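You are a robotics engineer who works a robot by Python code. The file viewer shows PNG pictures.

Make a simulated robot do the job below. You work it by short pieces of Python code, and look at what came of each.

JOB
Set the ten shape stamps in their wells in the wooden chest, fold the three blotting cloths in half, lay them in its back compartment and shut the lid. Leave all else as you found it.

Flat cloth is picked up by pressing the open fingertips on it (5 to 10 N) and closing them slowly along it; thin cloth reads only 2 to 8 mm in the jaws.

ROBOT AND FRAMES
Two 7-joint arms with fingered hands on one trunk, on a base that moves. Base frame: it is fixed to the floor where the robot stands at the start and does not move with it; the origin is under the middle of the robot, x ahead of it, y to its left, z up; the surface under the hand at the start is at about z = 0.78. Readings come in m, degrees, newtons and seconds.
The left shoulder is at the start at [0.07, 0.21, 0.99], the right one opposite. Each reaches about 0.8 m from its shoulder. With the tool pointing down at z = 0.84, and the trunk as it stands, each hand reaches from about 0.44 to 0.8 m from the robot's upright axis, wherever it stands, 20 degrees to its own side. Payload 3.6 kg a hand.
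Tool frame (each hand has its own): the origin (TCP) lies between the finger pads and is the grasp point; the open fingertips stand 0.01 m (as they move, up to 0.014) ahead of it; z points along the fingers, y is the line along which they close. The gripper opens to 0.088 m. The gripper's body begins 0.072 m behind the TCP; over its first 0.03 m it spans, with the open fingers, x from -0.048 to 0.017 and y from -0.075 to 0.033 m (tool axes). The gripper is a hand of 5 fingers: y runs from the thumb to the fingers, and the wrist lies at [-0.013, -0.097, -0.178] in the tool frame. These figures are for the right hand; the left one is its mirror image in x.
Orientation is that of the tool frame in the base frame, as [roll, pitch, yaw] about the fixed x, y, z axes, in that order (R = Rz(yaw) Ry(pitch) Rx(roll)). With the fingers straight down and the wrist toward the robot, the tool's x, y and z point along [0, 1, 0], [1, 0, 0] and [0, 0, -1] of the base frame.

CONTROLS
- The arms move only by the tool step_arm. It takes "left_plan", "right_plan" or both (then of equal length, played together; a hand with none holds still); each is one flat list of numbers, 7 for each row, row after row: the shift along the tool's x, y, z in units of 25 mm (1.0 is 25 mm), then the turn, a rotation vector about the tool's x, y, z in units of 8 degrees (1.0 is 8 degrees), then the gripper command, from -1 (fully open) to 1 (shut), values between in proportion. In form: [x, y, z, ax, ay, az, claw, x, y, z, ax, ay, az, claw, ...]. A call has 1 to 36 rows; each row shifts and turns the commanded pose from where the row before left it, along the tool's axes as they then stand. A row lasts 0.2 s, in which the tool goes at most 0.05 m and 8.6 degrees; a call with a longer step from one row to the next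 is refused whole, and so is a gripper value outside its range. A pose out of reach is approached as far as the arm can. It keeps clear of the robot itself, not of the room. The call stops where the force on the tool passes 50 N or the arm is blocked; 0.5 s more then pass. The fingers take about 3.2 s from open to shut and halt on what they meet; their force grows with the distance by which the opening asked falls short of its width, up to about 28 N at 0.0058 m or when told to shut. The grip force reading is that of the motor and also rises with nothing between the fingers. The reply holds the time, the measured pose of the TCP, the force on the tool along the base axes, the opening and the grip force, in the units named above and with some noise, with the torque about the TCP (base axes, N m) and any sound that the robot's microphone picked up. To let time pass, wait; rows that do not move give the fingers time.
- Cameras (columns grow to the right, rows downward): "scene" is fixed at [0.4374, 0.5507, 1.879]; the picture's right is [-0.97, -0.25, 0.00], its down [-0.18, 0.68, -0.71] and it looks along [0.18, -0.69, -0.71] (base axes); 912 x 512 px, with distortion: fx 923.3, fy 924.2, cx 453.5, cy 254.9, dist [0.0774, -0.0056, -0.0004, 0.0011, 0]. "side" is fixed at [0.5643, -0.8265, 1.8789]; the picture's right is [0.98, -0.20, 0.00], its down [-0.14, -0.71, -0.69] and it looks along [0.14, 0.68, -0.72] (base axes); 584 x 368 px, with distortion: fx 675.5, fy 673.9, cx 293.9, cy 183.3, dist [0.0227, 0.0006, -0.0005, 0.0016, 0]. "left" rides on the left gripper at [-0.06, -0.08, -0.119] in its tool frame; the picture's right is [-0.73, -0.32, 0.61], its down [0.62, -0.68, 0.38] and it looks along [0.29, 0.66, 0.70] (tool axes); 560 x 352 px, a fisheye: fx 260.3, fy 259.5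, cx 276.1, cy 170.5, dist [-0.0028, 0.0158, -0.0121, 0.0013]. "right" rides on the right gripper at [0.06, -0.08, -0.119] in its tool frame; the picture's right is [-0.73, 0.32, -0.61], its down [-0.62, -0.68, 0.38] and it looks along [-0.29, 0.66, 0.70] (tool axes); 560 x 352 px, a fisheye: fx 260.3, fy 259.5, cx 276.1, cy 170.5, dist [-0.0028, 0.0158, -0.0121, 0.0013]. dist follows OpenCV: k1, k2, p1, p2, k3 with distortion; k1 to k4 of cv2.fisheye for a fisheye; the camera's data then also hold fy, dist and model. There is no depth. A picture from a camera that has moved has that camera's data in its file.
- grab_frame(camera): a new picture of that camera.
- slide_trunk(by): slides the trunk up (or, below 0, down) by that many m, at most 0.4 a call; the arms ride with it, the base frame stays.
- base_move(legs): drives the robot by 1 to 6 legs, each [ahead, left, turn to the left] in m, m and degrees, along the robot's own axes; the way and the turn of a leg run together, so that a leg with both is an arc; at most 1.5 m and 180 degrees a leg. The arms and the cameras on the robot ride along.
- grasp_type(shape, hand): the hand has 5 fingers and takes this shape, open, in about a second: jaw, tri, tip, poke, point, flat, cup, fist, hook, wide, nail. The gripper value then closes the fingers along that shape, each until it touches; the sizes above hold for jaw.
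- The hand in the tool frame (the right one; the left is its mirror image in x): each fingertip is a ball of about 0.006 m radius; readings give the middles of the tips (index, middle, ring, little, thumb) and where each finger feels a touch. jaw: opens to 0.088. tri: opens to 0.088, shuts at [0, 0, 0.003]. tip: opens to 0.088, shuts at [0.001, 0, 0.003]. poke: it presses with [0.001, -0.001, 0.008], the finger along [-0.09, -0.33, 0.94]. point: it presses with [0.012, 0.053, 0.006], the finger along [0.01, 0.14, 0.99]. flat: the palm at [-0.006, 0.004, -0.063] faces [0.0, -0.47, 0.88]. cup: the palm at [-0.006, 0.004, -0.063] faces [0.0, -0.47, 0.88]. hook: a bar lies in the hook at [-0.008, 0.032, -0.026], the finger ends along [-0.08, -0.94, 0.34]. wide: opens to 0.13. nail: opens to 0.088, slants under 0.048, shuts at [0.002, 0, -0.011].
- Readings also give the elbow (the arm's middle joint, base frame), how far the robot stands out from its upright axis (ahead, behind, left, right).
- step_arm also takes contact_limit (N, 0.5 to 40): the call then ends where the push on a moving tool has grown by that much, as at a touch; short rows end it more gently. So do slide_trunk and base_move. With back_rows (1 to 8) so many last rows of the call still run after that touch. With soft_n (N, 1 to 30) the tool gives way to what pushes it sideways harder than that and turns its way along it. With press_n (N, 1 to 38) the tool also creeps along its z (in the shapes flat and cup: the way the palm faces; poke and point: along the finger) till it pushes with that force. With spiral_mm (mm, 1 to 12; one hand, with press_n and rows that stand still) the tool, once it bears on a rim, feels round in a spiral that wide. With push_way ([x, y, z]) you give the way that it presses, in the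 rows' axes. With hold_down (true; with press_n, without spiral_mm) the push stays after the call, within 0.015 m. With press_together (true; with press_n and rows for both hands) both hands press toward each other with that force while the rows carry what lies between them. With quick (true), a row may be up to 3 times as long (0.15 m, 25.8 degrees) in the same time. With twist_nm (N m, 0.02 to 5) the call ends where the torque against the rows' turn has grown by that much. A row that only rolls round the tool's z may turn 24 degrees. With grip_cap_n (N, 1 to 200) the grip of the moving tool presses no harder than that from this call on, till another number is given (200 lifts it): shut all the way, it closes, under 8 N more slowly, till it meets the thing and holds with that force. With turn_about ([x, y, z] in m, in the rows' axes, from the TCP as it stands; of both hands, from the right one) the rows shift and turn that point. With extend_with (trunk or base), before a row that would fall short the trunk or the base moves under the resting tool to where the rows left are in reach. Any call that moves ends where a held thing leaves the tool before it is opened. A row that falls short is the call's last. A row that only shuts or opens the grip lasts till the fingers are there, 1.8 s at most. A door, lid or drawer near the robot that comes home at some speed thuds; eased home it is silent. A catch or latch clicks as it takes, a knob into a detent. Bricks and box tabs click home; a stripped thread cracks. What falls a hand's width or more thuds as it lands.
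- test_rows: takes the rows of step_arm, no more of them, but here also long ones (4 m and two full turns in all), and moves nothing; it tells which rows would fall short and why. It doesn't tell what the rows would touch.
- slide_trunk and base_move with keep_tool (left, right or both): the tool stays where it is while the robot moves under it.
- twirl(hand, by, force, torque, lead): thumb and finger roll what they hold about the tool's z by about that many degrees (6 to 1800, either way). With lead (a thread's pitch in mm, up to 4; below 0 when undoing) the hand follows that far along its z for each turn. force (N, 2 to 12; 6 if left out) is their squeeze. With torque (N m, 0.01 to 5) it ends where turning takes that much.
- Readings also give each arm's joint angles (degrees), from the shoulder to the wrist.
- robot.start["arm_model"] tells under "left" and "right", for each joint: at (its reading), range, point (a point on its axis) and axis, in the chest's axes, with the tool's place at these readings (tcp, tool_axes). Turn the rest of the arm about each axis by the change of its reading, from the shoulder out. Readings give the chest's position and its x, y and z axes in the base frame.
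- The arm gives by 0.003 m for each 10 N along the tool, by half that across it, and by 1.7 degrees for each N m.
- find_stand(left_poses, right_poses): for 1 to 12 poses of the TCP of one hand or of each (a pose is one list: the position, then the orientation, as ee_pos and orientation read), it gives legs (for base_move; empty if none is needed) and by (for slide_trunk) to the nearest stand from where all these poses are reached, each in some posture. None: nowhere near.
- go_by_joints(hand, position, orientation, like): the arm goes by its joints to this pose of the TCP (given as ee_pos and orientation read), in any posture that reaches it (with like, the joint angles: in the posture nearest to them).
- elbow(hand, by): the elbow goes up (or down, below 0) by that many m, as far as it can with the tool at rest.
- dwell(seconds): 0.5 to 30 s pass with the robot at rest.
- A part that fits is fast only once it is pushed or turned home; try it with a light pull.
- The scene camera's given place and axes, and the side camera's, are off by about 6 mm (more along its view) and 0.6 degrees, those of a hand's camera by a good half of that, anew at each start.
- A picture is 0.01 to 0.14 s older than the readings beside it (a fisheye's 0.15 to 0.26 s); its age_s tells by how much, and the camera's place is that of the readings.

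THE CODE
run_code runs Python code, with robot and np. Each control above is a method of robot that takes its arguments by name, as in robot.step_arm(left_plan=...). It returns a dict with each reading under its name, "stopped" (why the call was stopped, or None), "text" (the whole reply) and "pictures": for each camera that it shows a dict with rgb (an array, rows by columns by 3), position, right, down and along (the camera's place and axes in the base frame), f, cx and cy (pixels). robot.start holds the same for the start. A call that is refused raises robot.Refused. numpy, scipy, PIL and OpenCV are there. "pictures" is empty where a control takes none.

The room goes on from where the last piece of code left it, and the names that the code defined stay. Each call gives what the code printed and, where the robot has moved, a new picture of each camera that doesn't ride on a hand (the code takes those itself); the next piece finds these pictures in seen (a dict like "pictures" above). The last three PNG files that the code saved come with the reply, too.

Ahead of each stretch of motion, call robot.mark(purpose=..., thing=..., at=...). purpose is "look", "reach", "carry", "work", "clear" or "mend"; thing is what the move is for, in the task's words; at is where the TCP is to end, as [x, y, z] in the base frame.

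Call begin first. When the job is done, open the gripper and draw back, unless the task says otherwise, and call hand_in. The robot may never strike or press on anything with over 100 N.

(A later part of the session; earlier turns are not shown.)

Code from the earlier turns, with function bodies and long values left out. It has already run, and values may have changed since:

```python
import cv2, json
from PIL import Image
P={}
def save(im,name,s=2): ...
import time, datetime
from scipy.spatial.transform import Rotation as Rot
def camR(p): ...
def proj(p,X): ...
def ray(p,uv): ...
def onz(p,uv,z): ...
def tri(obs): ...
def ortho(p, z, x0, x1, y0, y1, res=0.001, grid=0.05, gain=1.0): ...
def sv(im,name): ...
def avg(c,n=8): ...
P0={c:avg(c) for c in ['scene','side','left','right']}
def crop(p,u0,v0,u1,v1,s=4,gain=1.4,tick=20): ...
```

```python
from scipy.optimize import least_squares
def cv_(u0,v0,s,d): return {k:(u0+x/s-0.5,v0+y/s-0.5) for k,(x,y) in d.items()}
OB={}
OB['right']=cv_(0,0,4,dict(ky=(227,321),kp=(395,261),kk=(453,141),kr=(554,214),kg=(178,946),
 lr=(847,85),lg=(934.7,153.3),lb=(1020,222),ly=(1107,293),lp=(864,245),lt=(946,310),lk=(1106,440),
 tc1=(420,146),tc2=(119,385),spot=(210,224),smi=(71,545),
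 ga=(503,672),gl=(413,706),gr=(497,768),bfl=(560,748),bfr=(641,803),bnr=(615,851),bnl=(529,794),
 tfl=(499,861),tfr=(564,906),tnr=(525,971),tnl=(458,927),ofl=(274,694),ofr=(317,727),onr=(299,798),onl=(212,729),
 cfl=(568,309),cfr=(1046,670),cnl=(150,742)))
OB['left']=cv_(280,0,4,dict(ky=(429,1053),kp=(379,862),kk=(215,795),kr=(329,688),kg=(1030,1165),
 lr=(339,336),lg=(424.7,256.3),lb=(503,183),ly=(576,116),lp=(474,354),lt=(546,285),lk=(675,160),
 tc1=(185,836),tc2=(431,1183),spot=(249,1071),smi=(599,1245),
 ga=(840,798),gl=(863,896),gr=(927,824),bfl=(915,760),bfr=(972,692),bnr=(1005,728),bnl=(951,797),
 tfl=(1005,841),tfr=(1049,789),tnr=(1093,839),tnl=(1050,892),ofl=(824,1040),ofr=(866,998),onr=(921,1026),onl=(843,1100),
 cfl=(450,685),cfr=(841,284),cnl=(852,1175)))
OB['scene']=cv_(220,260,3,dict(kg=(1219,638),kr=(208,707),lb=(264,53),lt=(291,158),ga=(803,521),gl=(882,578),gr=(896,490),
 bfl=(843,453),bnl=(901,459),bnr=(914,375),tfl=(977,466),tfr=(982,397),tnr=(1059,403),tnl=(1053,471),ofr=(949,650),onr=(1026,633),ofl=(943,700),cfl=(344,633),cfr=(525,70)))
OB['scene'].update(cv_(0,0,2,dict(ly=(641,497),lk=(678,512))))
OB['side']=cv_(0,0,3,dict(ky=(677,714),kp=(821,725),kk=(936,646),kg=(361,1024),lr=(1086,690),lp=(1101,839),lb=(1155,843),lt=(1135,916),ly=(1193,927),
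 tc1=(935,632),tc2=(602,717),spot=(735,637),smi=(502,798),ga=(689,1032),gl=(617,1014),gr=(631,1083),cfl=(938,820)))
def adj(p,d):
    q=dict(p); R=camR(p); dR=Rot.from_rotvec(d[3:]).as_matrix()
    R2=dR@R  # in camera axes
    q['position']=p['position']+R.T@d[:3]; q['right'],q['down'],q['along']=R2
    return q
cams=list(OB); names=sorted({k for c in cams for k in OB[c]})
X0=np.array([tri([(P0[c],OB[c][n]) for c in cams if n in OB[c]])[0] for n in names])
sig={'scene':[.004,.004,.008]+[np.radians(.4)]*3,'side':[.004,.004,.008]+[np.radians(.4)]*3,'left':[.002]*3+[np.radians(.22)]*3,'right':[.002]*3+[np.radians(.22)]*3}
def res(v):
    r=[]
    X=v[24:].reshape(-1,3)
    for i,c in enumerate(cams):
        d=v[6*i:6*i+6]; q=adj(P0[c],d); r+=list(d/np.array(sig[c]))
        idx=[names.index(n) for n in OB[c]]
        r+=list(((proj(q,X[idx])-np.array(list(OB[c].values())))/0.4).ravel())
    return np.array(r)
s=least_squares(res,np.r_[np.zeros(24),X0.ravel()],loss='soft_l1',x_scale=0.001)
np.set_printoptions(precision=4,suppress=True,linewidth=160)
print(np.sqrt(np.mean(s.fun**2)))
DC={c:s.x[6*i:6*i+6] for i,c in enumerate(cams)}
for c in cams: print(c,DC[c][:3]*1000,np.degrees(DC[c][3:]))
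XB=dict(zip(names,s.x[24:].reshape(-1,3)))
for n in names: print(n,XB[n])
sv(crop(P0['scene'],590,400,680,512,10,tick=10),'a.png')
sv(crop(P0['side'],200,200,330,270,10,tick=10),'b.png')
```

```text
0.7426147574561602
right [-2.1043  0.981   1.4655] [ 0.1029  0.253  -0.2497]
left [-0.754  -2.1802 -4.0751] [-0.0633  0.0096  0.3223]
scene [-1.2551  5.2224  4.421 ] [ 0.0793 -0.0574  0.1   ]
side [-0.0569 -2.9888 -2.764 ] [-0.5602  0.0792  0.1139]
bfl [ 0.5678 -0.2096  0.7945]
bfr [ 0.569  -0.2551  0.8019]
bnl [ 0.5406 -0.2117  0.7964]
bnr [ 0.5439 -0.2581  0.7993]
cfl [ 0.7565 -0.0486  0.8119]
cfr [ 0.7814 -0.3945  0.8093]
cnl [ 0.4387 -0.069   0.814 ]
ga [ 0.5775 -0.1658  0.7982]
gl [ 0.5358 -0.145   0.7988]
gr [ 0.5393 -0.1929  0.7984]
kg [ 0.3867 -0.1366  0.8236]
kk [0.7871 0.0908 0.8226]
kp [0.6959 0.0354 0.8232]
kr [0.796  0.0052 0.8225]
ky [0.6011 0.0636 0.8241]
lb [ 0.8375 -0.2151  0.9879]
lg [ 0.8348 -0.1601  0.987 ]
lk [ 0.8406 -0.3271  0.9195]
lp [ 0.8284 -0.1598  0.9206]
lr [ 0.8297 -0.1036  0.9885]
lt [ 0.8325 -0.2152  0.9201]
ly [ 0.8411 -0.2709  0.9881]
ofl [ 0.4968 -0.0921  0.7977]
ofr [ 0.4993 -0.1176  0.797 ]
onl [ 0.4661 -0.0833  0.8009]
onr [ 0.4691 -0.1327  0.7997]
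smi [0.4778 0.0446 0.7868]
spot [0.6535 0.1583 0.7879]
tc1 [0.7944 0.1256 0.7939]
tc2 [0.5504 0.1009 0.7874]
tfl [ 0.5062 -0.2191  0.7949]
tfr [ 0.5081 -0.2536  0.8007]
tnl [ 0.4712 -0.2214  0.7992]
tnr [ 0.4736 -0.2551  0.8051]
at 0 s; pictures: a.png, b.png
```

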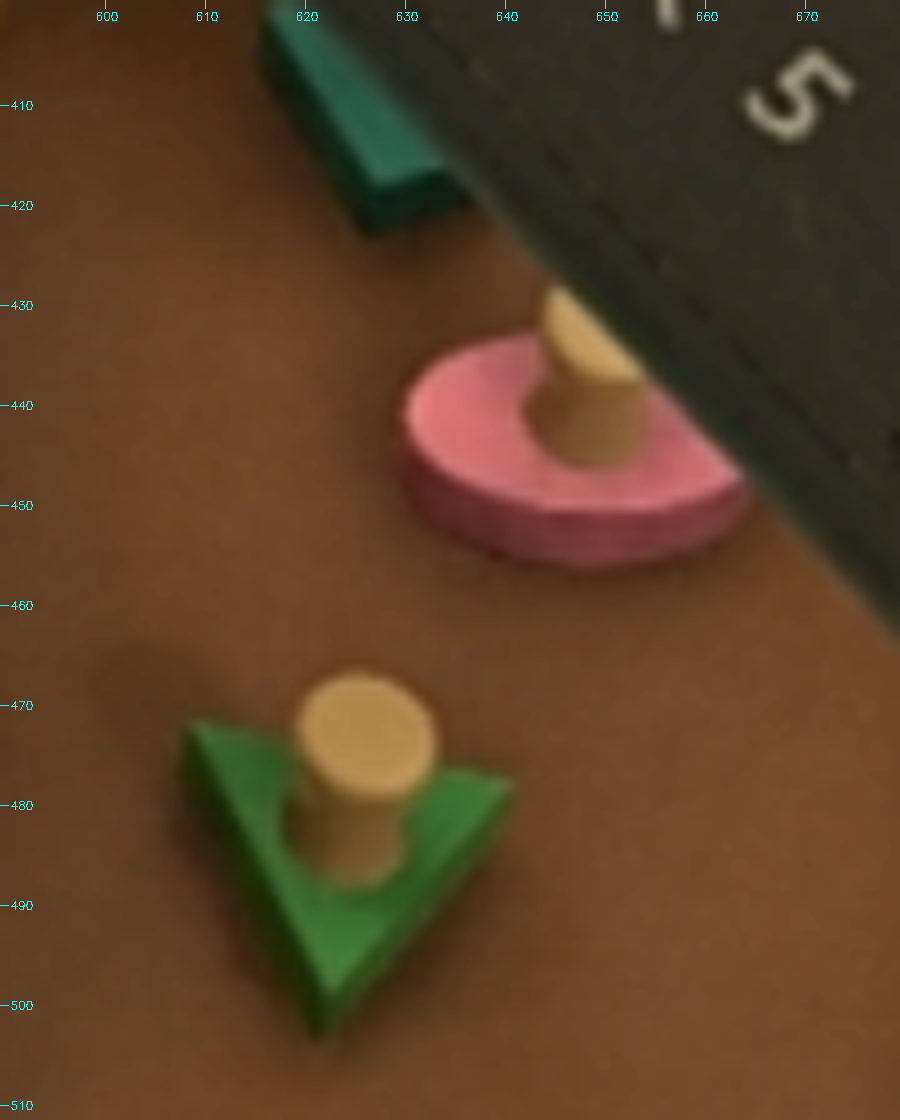

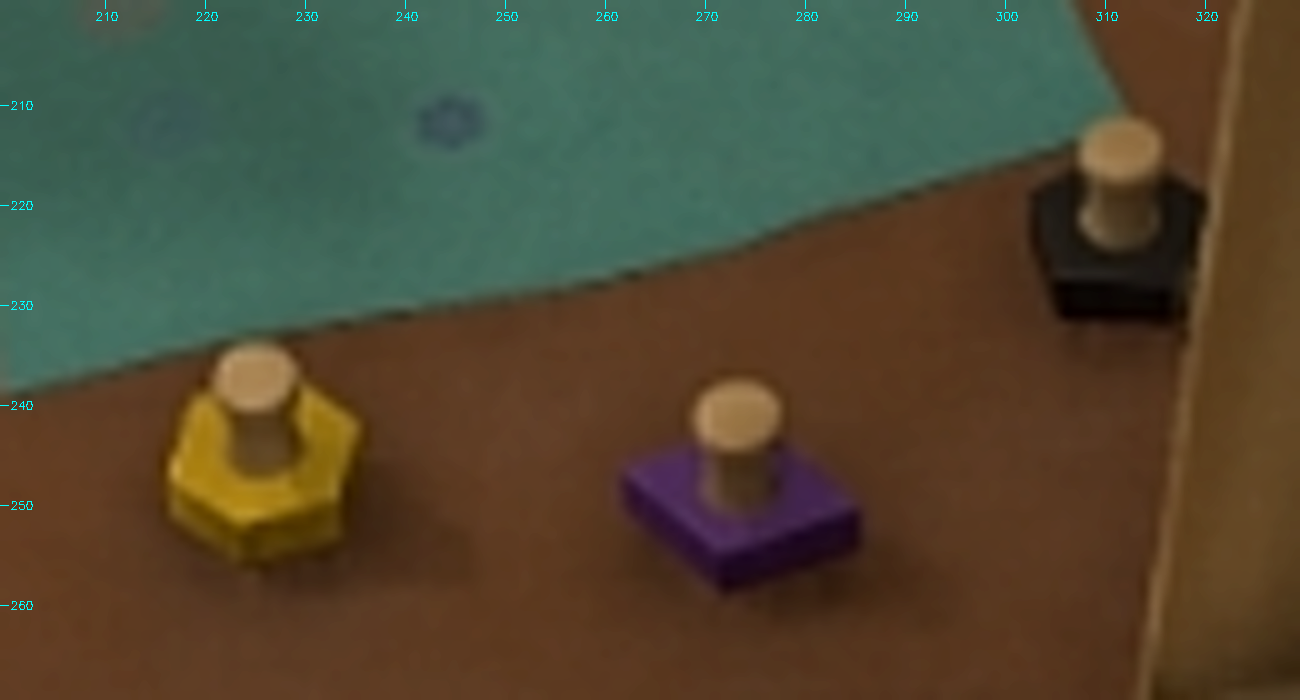

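```python
AM=robot.start['arm_model']
def rodr(a,t):
    K=np.array([[0,-a[2],a[1]],[a[2],0,-a[0]],[-a[1],a[0],0]]); return np.eye(3)+np.sin(t)*K+(1-np.cos(t))*K@K
def fk(h,q,full=False):
    m=AM[h]; R=np.eye(3); t=np.zeros(3); pts=[]; axs=[]
    for i in range(7):
        a=np.array(m['axis'][i]); a=a/np.linalg.norm(a); p=np.array(m['point'][i])
        pts.append(R@p+t); axs.append(R@a)
        Ri=rodr(a,np.radians(q[i]-m['at'][i]))
        t=R@(p-Ri@p)+t; R=R@Ri
    T=R@np.array(m['tcp'])+t; Rt=R@np.array(m['tool_axes']).T
    return (T,Rt,np.array(pts),np.array(axs)) if full else (T,Rt)
def Rdown(yaw,pitch=0,roll=0):
    # fingers down; yaw = heading of tool y (thumb->fingers) from base +x, degrees
    R0=np.array([[0,1,0],[1,0,0],[0,0,-1.]]).T
    return Rot.from_euler('z',yaw,degrees=True).as_matrix()@R0@Rot.from_euler('xy',[pitch,roll],degrees=True).as_matrix()
def ik(h,T,R,q0,it=60):
    rg=np.array(AM[h]['range']); q=np.array(q0,float)
    for k in range(it):
        t,r,pts,axs=fk(h,q,True)
        e=np.r_[T-t,0.2*Rot.from_matrix(R@r.T).as_rotvec()]
        J=np.vstack([np.cross(axs,t-pts).T,0.2*axs.T])
        free=np.ones(7,bool)
        for _ in range(2):
            Jf=J*free
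            dq=Jf.T@np.linalg.solve(Jf@Jf.T+1e-4*np.eye(6),e)
            free&=~(((q<=rg[:,0]+1e-6)&(dq<0))|((q>=rg[:,1]-1e-6)&(dq>0)))
        n=np.abs(dq).max()
        if n>0.3: dq*=0.3/n
        q=np.clip(q+np.degrees(dq),rg[:,0],rg[:,1])
        if np.linalg.norm(e)<2e-4: break
    return q,np.linalg.norm(e)
for h in ['left','right']:
    T,R,pts,axs=fk(h,AM[h]['at'],True)
    print(h,np.linalg.norm(pts[3]-pts[1]),np.linalg.norm(pts[5]-pts[3]),R.T@(pts[5]-T),R.T@(pts[6]-T),R.T@axs[6])
    T,R,pts,axs=fk(h,np.zeros(7),True); print(pts,T,R)
S=robot.start
def pose(h,r=None):
    r=r or S
    return np.array(r[h+'_ee_pos']),Rot.from_euler('xyz',r[h+'_orientation'],degrees=True).as_matrix()
def eul(R): return [float(v) for v in Rot.from_matrix(R).as_euler('xyz',degrees=True)]
for nm,pt in dict(orange=(0.31,-0.385),blue=(0.307,-0.28),green=(0.387,-0.137),well=(0.48,-0.1),red=(0.796,0.005)).items():
    for yaw in [-40,0,40]:
        r=robot.find_stand(right_poses=[[pt[0],pt[1],0.81]+eul(Rdown(yaw))])
        print(nm,yaw,r['text'][:200].replace('\n',' | '))
```

```text
left 0.3081070755435519 0.29267690376932715 [ 0.0126 -0.0969 -0.1779] [ 0.0125 -0.0638 -0.134 ] [-0.     -0.6018 -0.7987]
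[[ 0.0677  0.1435  0.0001]
 [ 0.0677  0.2115 -0.0001]
 [ 0.0679  0.2113 -0.0921]
 [ 0.0975  0.2111 -0.3067]
 [ 0.0686  0.2109 -0.4   ]
 [ 0.0691  0.2107 -0.598 ]
 [ 0.0693  0.2106 -0.653 ]] [ 0.0399  0.1978 -0.7984] [[ 0.0001  0.8001 -0.5999]
 [ 1.     -0.0008 -0.0009]
 [-0.0012 -0.5999 -0.8001]]
right 0.3081491521974383 0.2927330695360536 [-0.0126 -0.0968 -0.1778] [-0.0126 -0.0638 -0.1339] [-0.0001  0.6018  0.7986]
[[ 0.0677 -0.1412  0.0005]
 [ 0.0677 -0.2091  0.0006]
 [ 0.0679 -0.2091 -0.0914]
 [ 0.0975 -0.2094 -0.3061]
 [ 0.0686 -0.2095 -0.3994]
 [ 0.0691 -0.2098 -0.5975]
 [ 0.0692 -0.2099 -0.6524]] [ 0.0399 -0.1975 -0.7978] [[ 0.0001  0.8    -0.6   ]
 [ 1.     -0.0007 -0.0008]
 [-0.001  -0.6    -0.8   ]]
orange -40 legs: [[-0.075, 0.0, 0.0]] | by: 0.0
orange 0 legs: [] | by: -0.1
orange 40 legs: [] | by: 0.0
blue -40 legs: [] | by: 0.2
blue 0 legs: [] | by: -0.2
blue 40 legs: [] | by: 0.1
green -40 legs: [] | by: 0.0
green 0 legs: [] | by: -0.1
green 40 legs: [] | by: 0.0
well -40 legs: [] | by: 0.0
well 0 legs: [] | by: 0.0
well 40 legs: [] | by: 0.0
red -40 legs: [[0.225, 0.075, 0.0]] | by: 0.0
red 0 legs: [[0.225, 0.0, 0.0]] | by: 0.0
red 40 legs: [[0.225, 0.0, 0.0]] | by: 0.0
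at 0 s; pictures: scene, side
```

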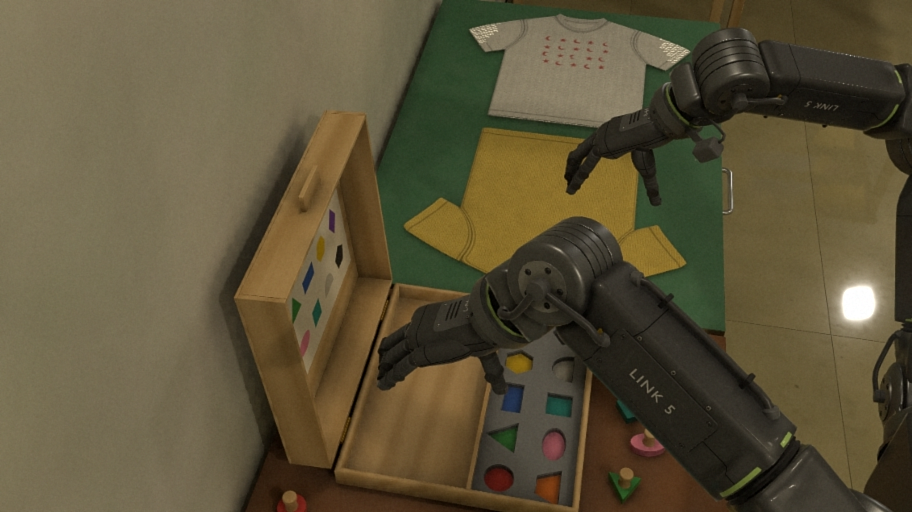

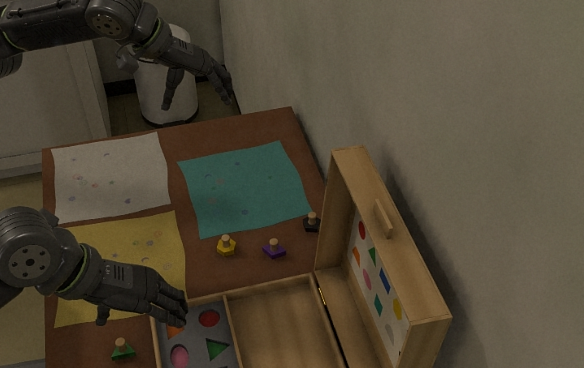

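```python
C0={c:adj(P0[c],DC[c]) for c in cams}
sv(crop(P0['scene'],660,0,912,512,3,gain=2.0),'a.png')
sv(crop(P0['side'],0,0,260,368,4,gain=2.2),'b.png')
sv(np.vstack([crop(P0['right'],0,250,560,352,3,gain=2.5),crop(P0['left'],0,250,560,352,3,gain=2.5)]),'c.png')
```

```text
at 0 s; pictures: a.png, b.png, c.png
```

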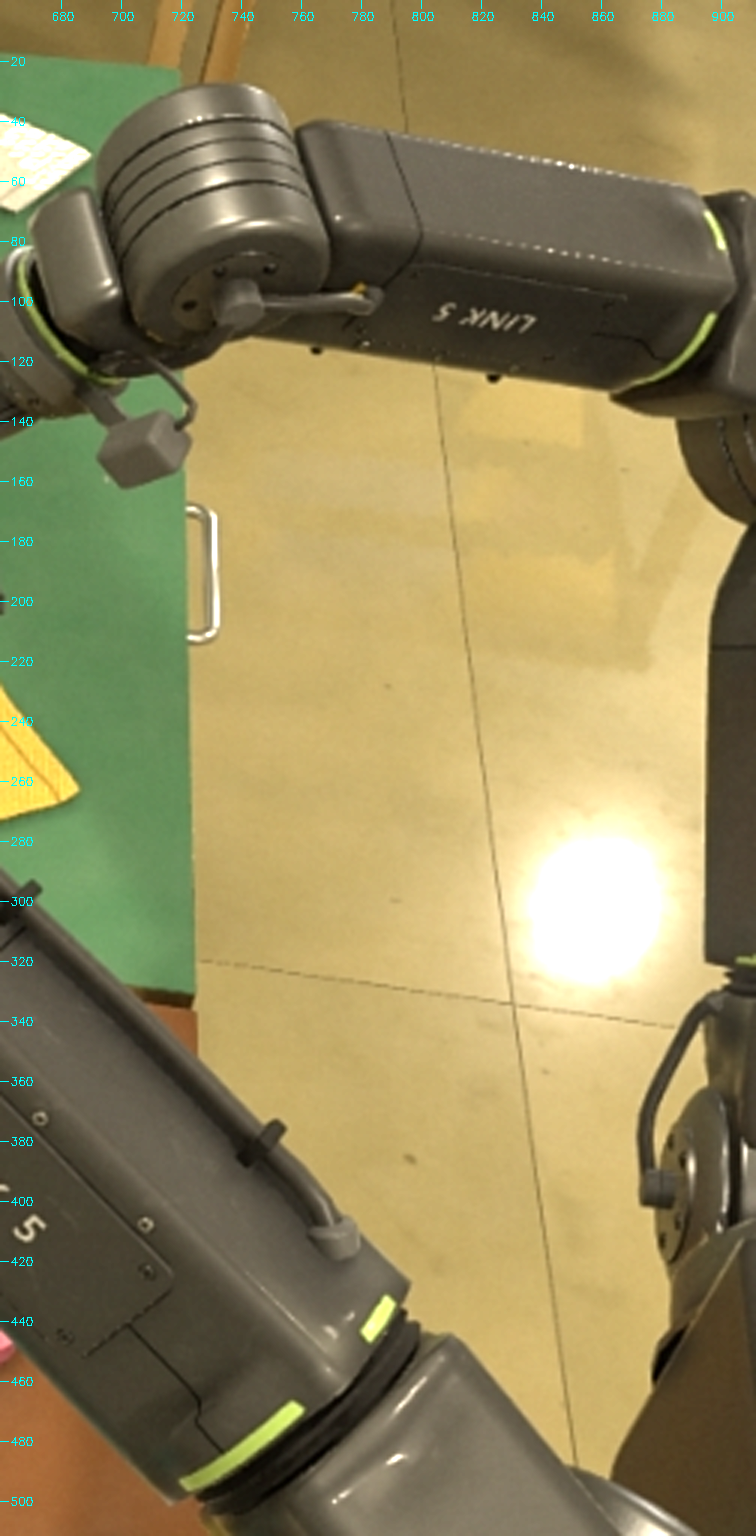

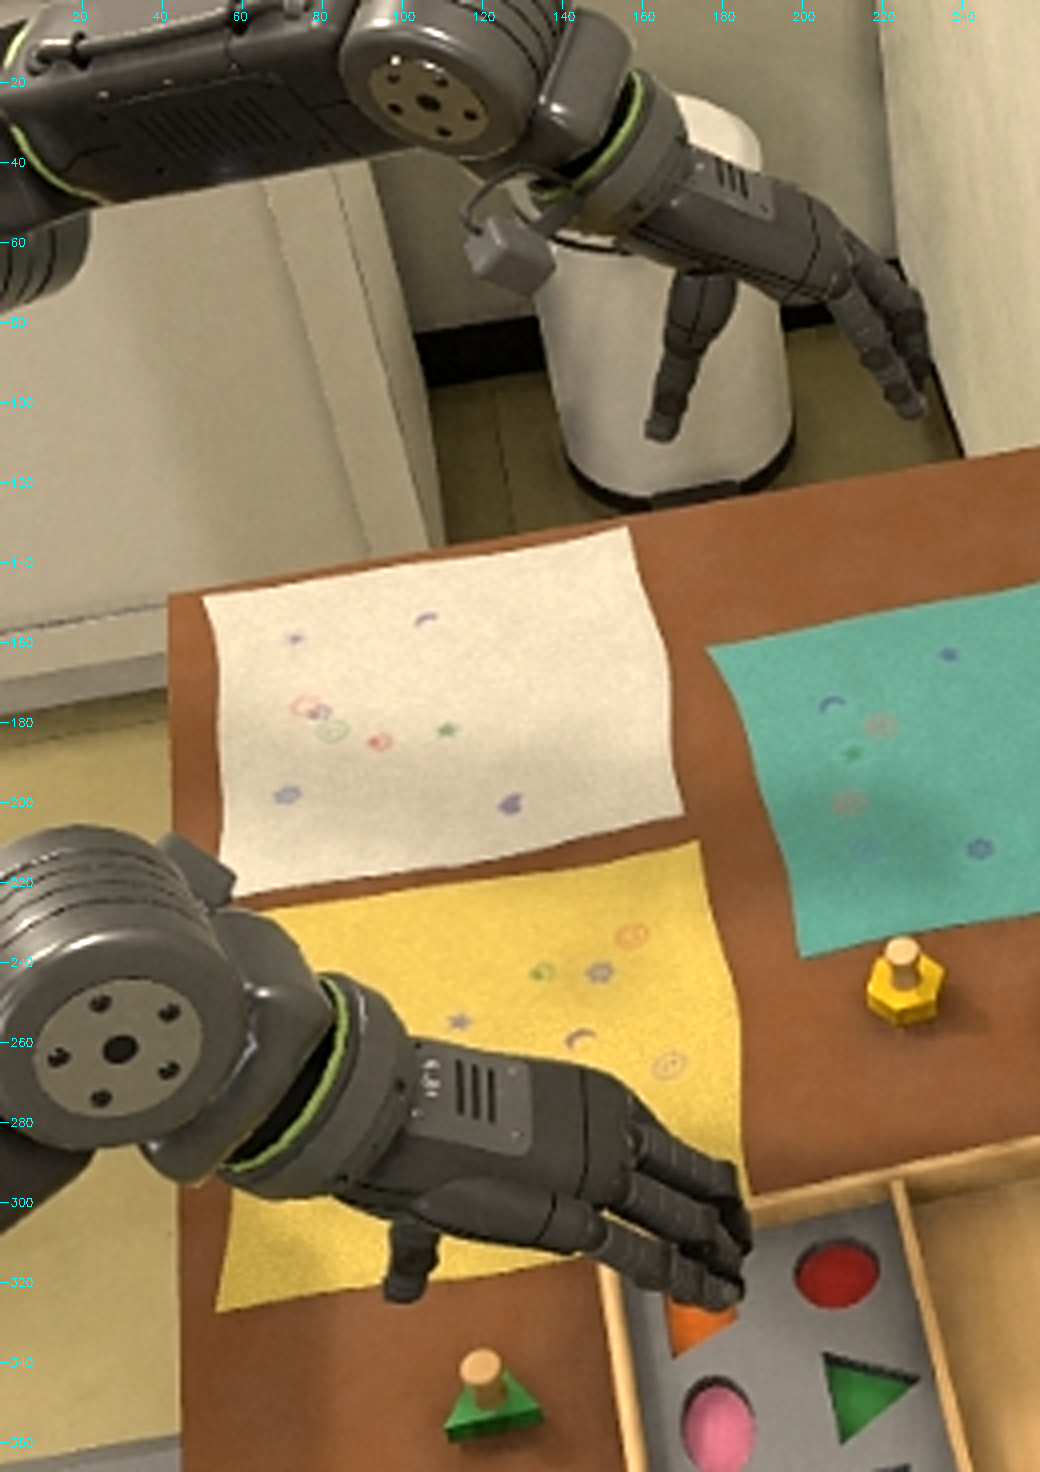

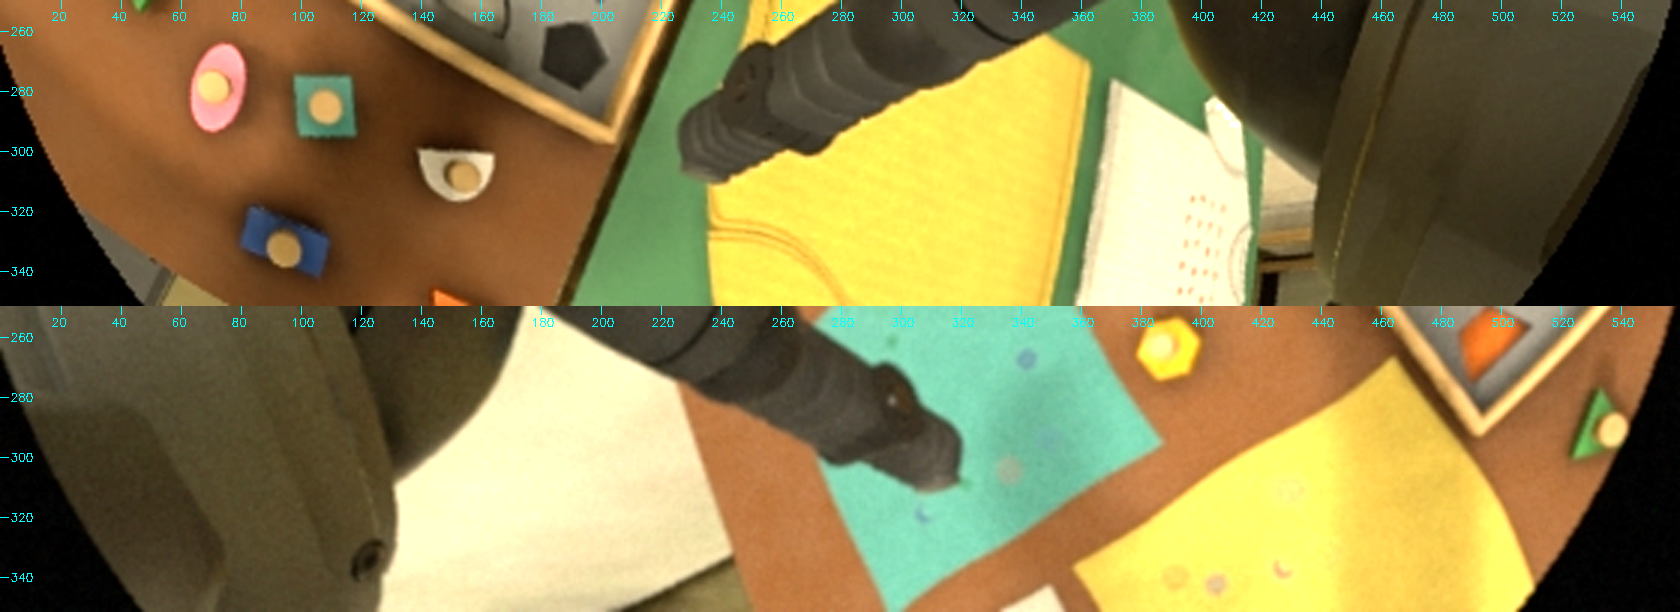

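```python
def chest_frame(bx,by,hd,z):
    return np.array([bx,by,z]),Rot.from_euler('z',hd,degrees=True).as_matrix()
def ik_all(h,T,R,stand,n=12,seed=0):
    c,Rc=chest_frame(*stand); Tl=Rc.T@(np.array(T)-c); Rl=Rc.T@R
    rg=np.array(AM[h]['range']); rs=np.random.RandomState(seed); out=[]
    seeds=[AM[h]['at'],[40,60,0,80,0,0,0]]+[rg[:,0]+(rg[:,1]-rg[:,0])*rs.rand(7) for i in range(n)]
    for q0 in seeds:
        q,e=ik(h,Tl,Rl,q0,40)
        if e<5e-4: out.append(q)
    return out
# analytic swivel sampling: elbow on circle; check the wrist bend only
def swivel(h,T,R,stand):
    c,Rc=chest_frame(*stand); sg=1 if h=='left' else -1
    sh=c+Rc@np.array([0.0677,sg*0.2103,0]); W=np.array(T)+R@np.array([sg*0.0126,-0.0969,-0.1779]); a7=R@np.array([0,0.6018,0.7986])
    d=np.linalg.norm(W-sh); L1,L2=0.308,0.2927
    if d>0.592: return None
    u=(W-sh)/d; a=(L1**2-L2**2+d*d)/(2*d); r=np.sqrt(L1**2-a*a)
    e1=np.array([0,0,1.])-u*u[2]; e1/=np.linalg.norm(e1); e2=np.cross(e1,u)*sg  # outward
    best=[]
    for ph in np.radians(np.arange(0,181,10)):
        E=sh+a*u+r*(np.cos(ph)*e1+np.sin(ph)*e2); f=(W-E)/L2
        bend=np.degrees(np.arccos(f@a7))
        best.append((np.degrees(ph),bend,E[2],d))
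    return np.array(best)
PT=dict(s_orange=(0.31,-0.385),s_blue=(0.307,-0.28),s_green=(0.387,-0.137),s_pink=(0.362,-0.21),s_white=(0.40,-0.345),w_orange=(0.483,-0.106),w_green=(0.551,-0.168),w_white=(0.492,-0.30),w_pink=(0.487,-0.172))
for stand in [(0,0,0,0.99),(0,0,0,1.09),(0,0,0,1.19),(0,0,0,1.29)]:
    print(stand)
    for k,p in PT.items():
        s=''
        for yaw in range(-120,151,15):
            b=swivel('right',[p[0],p[1],0.812],Rdown(yaw),stand)
            if b is None: s+='  - '; continue
            ok=b[(b[:,2]>0.9)&(b[:,0]>=30)&(b[:,3]>0.235)]
            s+=' %3d'%ok[:,1].min() if len(ok) else '  x '
        print('%9s'%k,s)
print('         ',''.join(' %3d'%y for y in range(-120,151,15)))
```

```text
(0, 0, 0, 0.99)
 s_orange   81  77  72  x   x   x   x   x    8  11  22  34  45  54  63  71  77  82  85
   s_blue   82  81  x   x   x   x   x   x   x   x   x   x   27  38  47  56  63  69  75
  s_green   90  88  86  82  78  73  66  58  x   x   22  10  11  22  33  45  55  64  72
   s_pink   86  85  82  79  74  x   x   x   x   x   x    7  17  29  40  50  59  67  74
  s_white   86  81  76  70  62  53  41  29  17   9  17  28  40  51  62  71  79  85  90
 w_orange   99  95  90  85  78  71  63  53  42  31  20  13  19  31  43  55  67  77  86
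  w_green  102  96  89  82  74  65  55  45  34  23  17  22  33  45  58  71  83  94 104
  w_white   92  87  80  73  65  56  45  34  22  14  17  28  40  53  64  75  85  93  99
   w_pink   96  92  87  81  74  67  58  47  36  24  15  15  25  37  49  61  72  81  89
(0, 0, 0, 1.09)
 s_orange   74  73  71  68  x   x   x   32  18   4   9  22  33  43  52  60  66  71  74
   s_blue   73  73  73  x   x   x   x   x   x   x   x    0  12  24  34  43  51  57  63
  s_green   80  79  77  75  73  70  67  62  54  44  32  18   4   9  22  34  45  54  62
   s_pink   76  75  74  73  72  70  x   x   x   x   24  10   3  16  28  39  48  56  63
  s_white   77  74  71  67  62  56  47  36  23   9   4  17  30  42  52  61  69  75  80
 w_orange   90  87  82  77  72  66  60  52  43  33  20   8   8  21  34  47  59  69  78
  w_green   94  88  82  75  68  60  52  42  32  20  10  12  24  38  51  64  77  88  98
  w_white   84  79  74  68  61  54  45  35  23  11   6  18  31  44  56  67  77  85  91
   w_pink   87  84  79  74  69  63  56  48  38  26  13   4  15  28  41  53  64  73  81
(0, 0, 0, 1.19)
 s_orange   69  70  70  70  68  62  52  38  24  10   4  15  26  37  45  53  59  64  67
   s_blue   67  69  71  74  76  77  70  64  48  33  19   6   5  16  27  36  43  50  55
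  s_green   73  72  71  70  69  68  67  64  59  50  38  24  10   5  16  28  38  48  56
   s_pink   69  69  69  70  70  71  70  65  57  45  30  15   4  10  21  32  41  50  56
  s_white   71  69  67  65  63  58  51  41  29  15   4  12  24  36  47  56  64  70  74
 w_orange   84  80  76  71  67  62  58  52  44  35  23  10   3  16  30  43  55  65  75
  w_green   89  82  75  69  63  56  49  41  31  20   7   6  20  34  49  63  76  -   - 
  w_white   77  73  68  63  59  53  46  37  26  13   1  14  27  40  53  64  74  82  87
   w_pink   81  77  73  69  65  60  55  48  40  29  17   4  10  23  36  49  60  69  77
(0, 0, 0, 1.29)
 s_orange   65  66  67  67  58  52  47  34  21   8   4  15  26  35  44  51  57  61  64
   s_blue   63  65  67  70  71  59  50  47  39  27  16   5   7  16  25  33  41  47  52
  s_green   68  67  66  65  65  65  64  61  54  48  35  21   8   4  16  27  38  47  55
   s_pink   65  64  65  66  67  68  62  53  51  39  26  13   2  11  21  31  40  48  54
  s_white   66  64  63  62  60  56  50  40  27  13   1  13  25  36  46  56  63  69  72
 w_orange   81  76  71  66  62  58  54  49  42  33  23  10   4  18  31  44  57  69  80
  w_green   -   -   71  64  57  51  44  37  28  17   6   8  23  38  54  -   -   -   - 
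  w_white   73  67  63  59  54  49  43  35  25  12   1  15  29  42  55  68  -   -   - 
   w_pink   77  72  68  64  60  56  52  46  38  28  16   2  11  25  38  50  62  73  82
           -120 -105 -90 -75 -60 -45 -30 -15   0  15  30  45  60  75  90 105 120 135 150
at 0 s; pictures: none, as the robot has not moved
```

```python
def show(r,hs=('left','right')):
    global S; S=r
    if r.get('stopped'): print('STOPPED:',r['stopped'])
    for h in hs:
        T,R=pose(h,r); yaw=np.degrees(np.arctan2(R[1,1],R[0,1]))
        print(h,'t',r['t'],T,'yaw %.1f'%yaw,'z-axis',R[:,2].round(3),'F',r[h+'_ft_force'],'w',r[h+'_width'],'ff',r[h+'_finger_force'],'q',r[h+'_joint angles'],'elb',r[h+'_elbow'])
robot.mark(purpose='reach',thing='teal square stamp',at=[0.391,-0.266,0.812])
r=robot.slide_trunk(by=0.2,keep_tool='right'); show(r)
r=robot.grasp_type(shape='tri',hand='right'); S=r; print(r['text'])
```

```text
left t 3.5 [0.5808 0.0437 1.3902] yaw 0.0 z-axis [-0.002  0.002 -1.   ] F [0.2, 0.0, -0.1] w 0.0877 ff 0.1 q [149.0, -2.6, -140.7, 42.0, 144.0, -77.9, 27.8] elb [0.247, 0.178, 1.441]
right t 3.5 [ 0.4674 -0.31    1.1389] yaw 0.0 z-axis [-0.002  0.002 -1.   ] F [0.1, 0.0, -0.1] w 0.0877 ff 0.0 q [-6.7, 121.1, 16.2, 121.7, -85.7, 52.0, -133.5] elb [0.117, -0.469, 1.351]
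t: 4.4
left_ee_pos: [0.5801, 0.0436, 1.3907]
left_orientation: [-179.9, -0.1, 90.0]
left_ft_force: [0.2, 0.0, -0.1]
left_wrist_torque: [0.01, 0.03, 0.02]
left_width: 0.0877
left_finger_force: 0.2
left_shape: jaw
left_fingertips: [[-0.0057, 0.0493, 0.0015], [0.009, 0.0506, 0.0022], [0.0229, 0.0491, 0.0003], [0.036, 0.0487, -0.0156], [0.0001, -0.0496, 0.0011]]
left_joint angles: [149.1, -2.6, -140.7, 42.1, 144.0, -78.0, 27.9]
left_elbow: [0.246, 0.178, 1.441]
right_ee_pos: [0.4674, -0.3102, 1.1392]
right_orientation: [-179.9, -0.1, 90.0]
right_ft_force: [0.2, 0.0, 0.0]
right_wrist_torque: [0.01, 0.0, 0.01]
right_width: 0.0864
right_finger_force: 0.1
right_shape: tri
right_fingertips: [[0.0072, 0.0491, 0.0015], [-0.0073, 0.0506, 0.0025], [-0.0214, -0.0064, -0.0423], [-0.0306, -0.007, -0.0472], [-0.0002, -0.0496, 0.0006]]
right_joint angles: [-6.7, 121.1, 16.2, 121.6, -85.6, 52.1, -133.6]
right_elbow: [0.117, -0.469, 1.351]
trunk travel left (down, up): [-0.725, 0.215]
robot x, y, heading: [0.0024, 0.0035, 0.2]
stands out: [0.64, 0.27, 0.27, 0.55]
chest position: [0.0028, -0.0016, 1.1902]
chest axes: [[1.0, 0.0, -0.0023], [0.0, 1.0, 0.0013], [0.0023, -0.0013, 1.0]]
at 4 s; pictures: scene, side
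```

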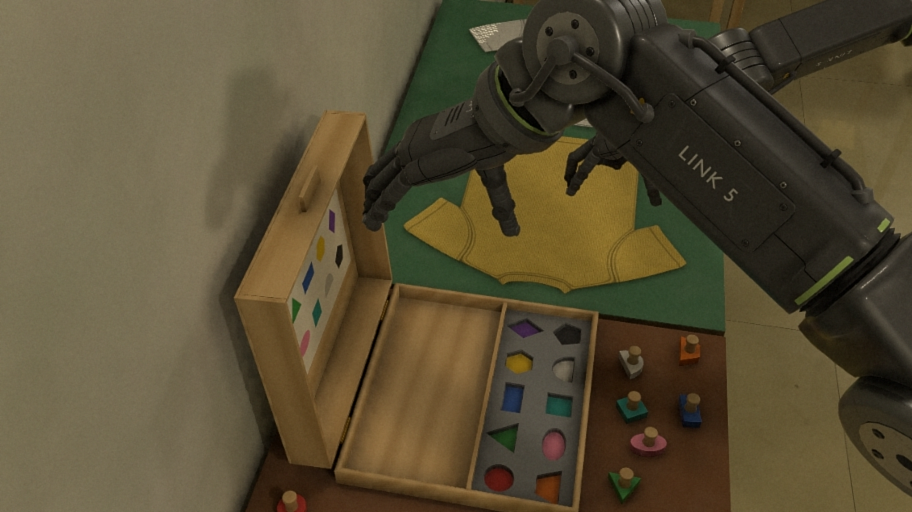

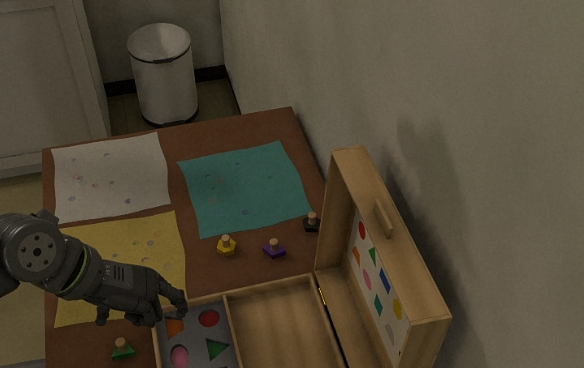

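```python
P1={c:avg(c,10) for c in ['scene','side','left','right']}
C1={c:adj(P1[c],DC[c]) for c in cams}
sv(ortho(C1['scene'],0.798,0.26,0.62,-0.44,-0.04,0.0003,grid=0.02,gain=1.7),'a.png')
sv(ortho(C1['right'],0.798,0.26,0.62,-0.44,-0.04,0.0003,grid=0.02,gain=1.7),'b.png')
sv(crop(P1['scene'],470,300,740,512,5,gain=1.7),'c.png')
```

```text
at 4 s; pictures: a.png, b.png, c.png
```

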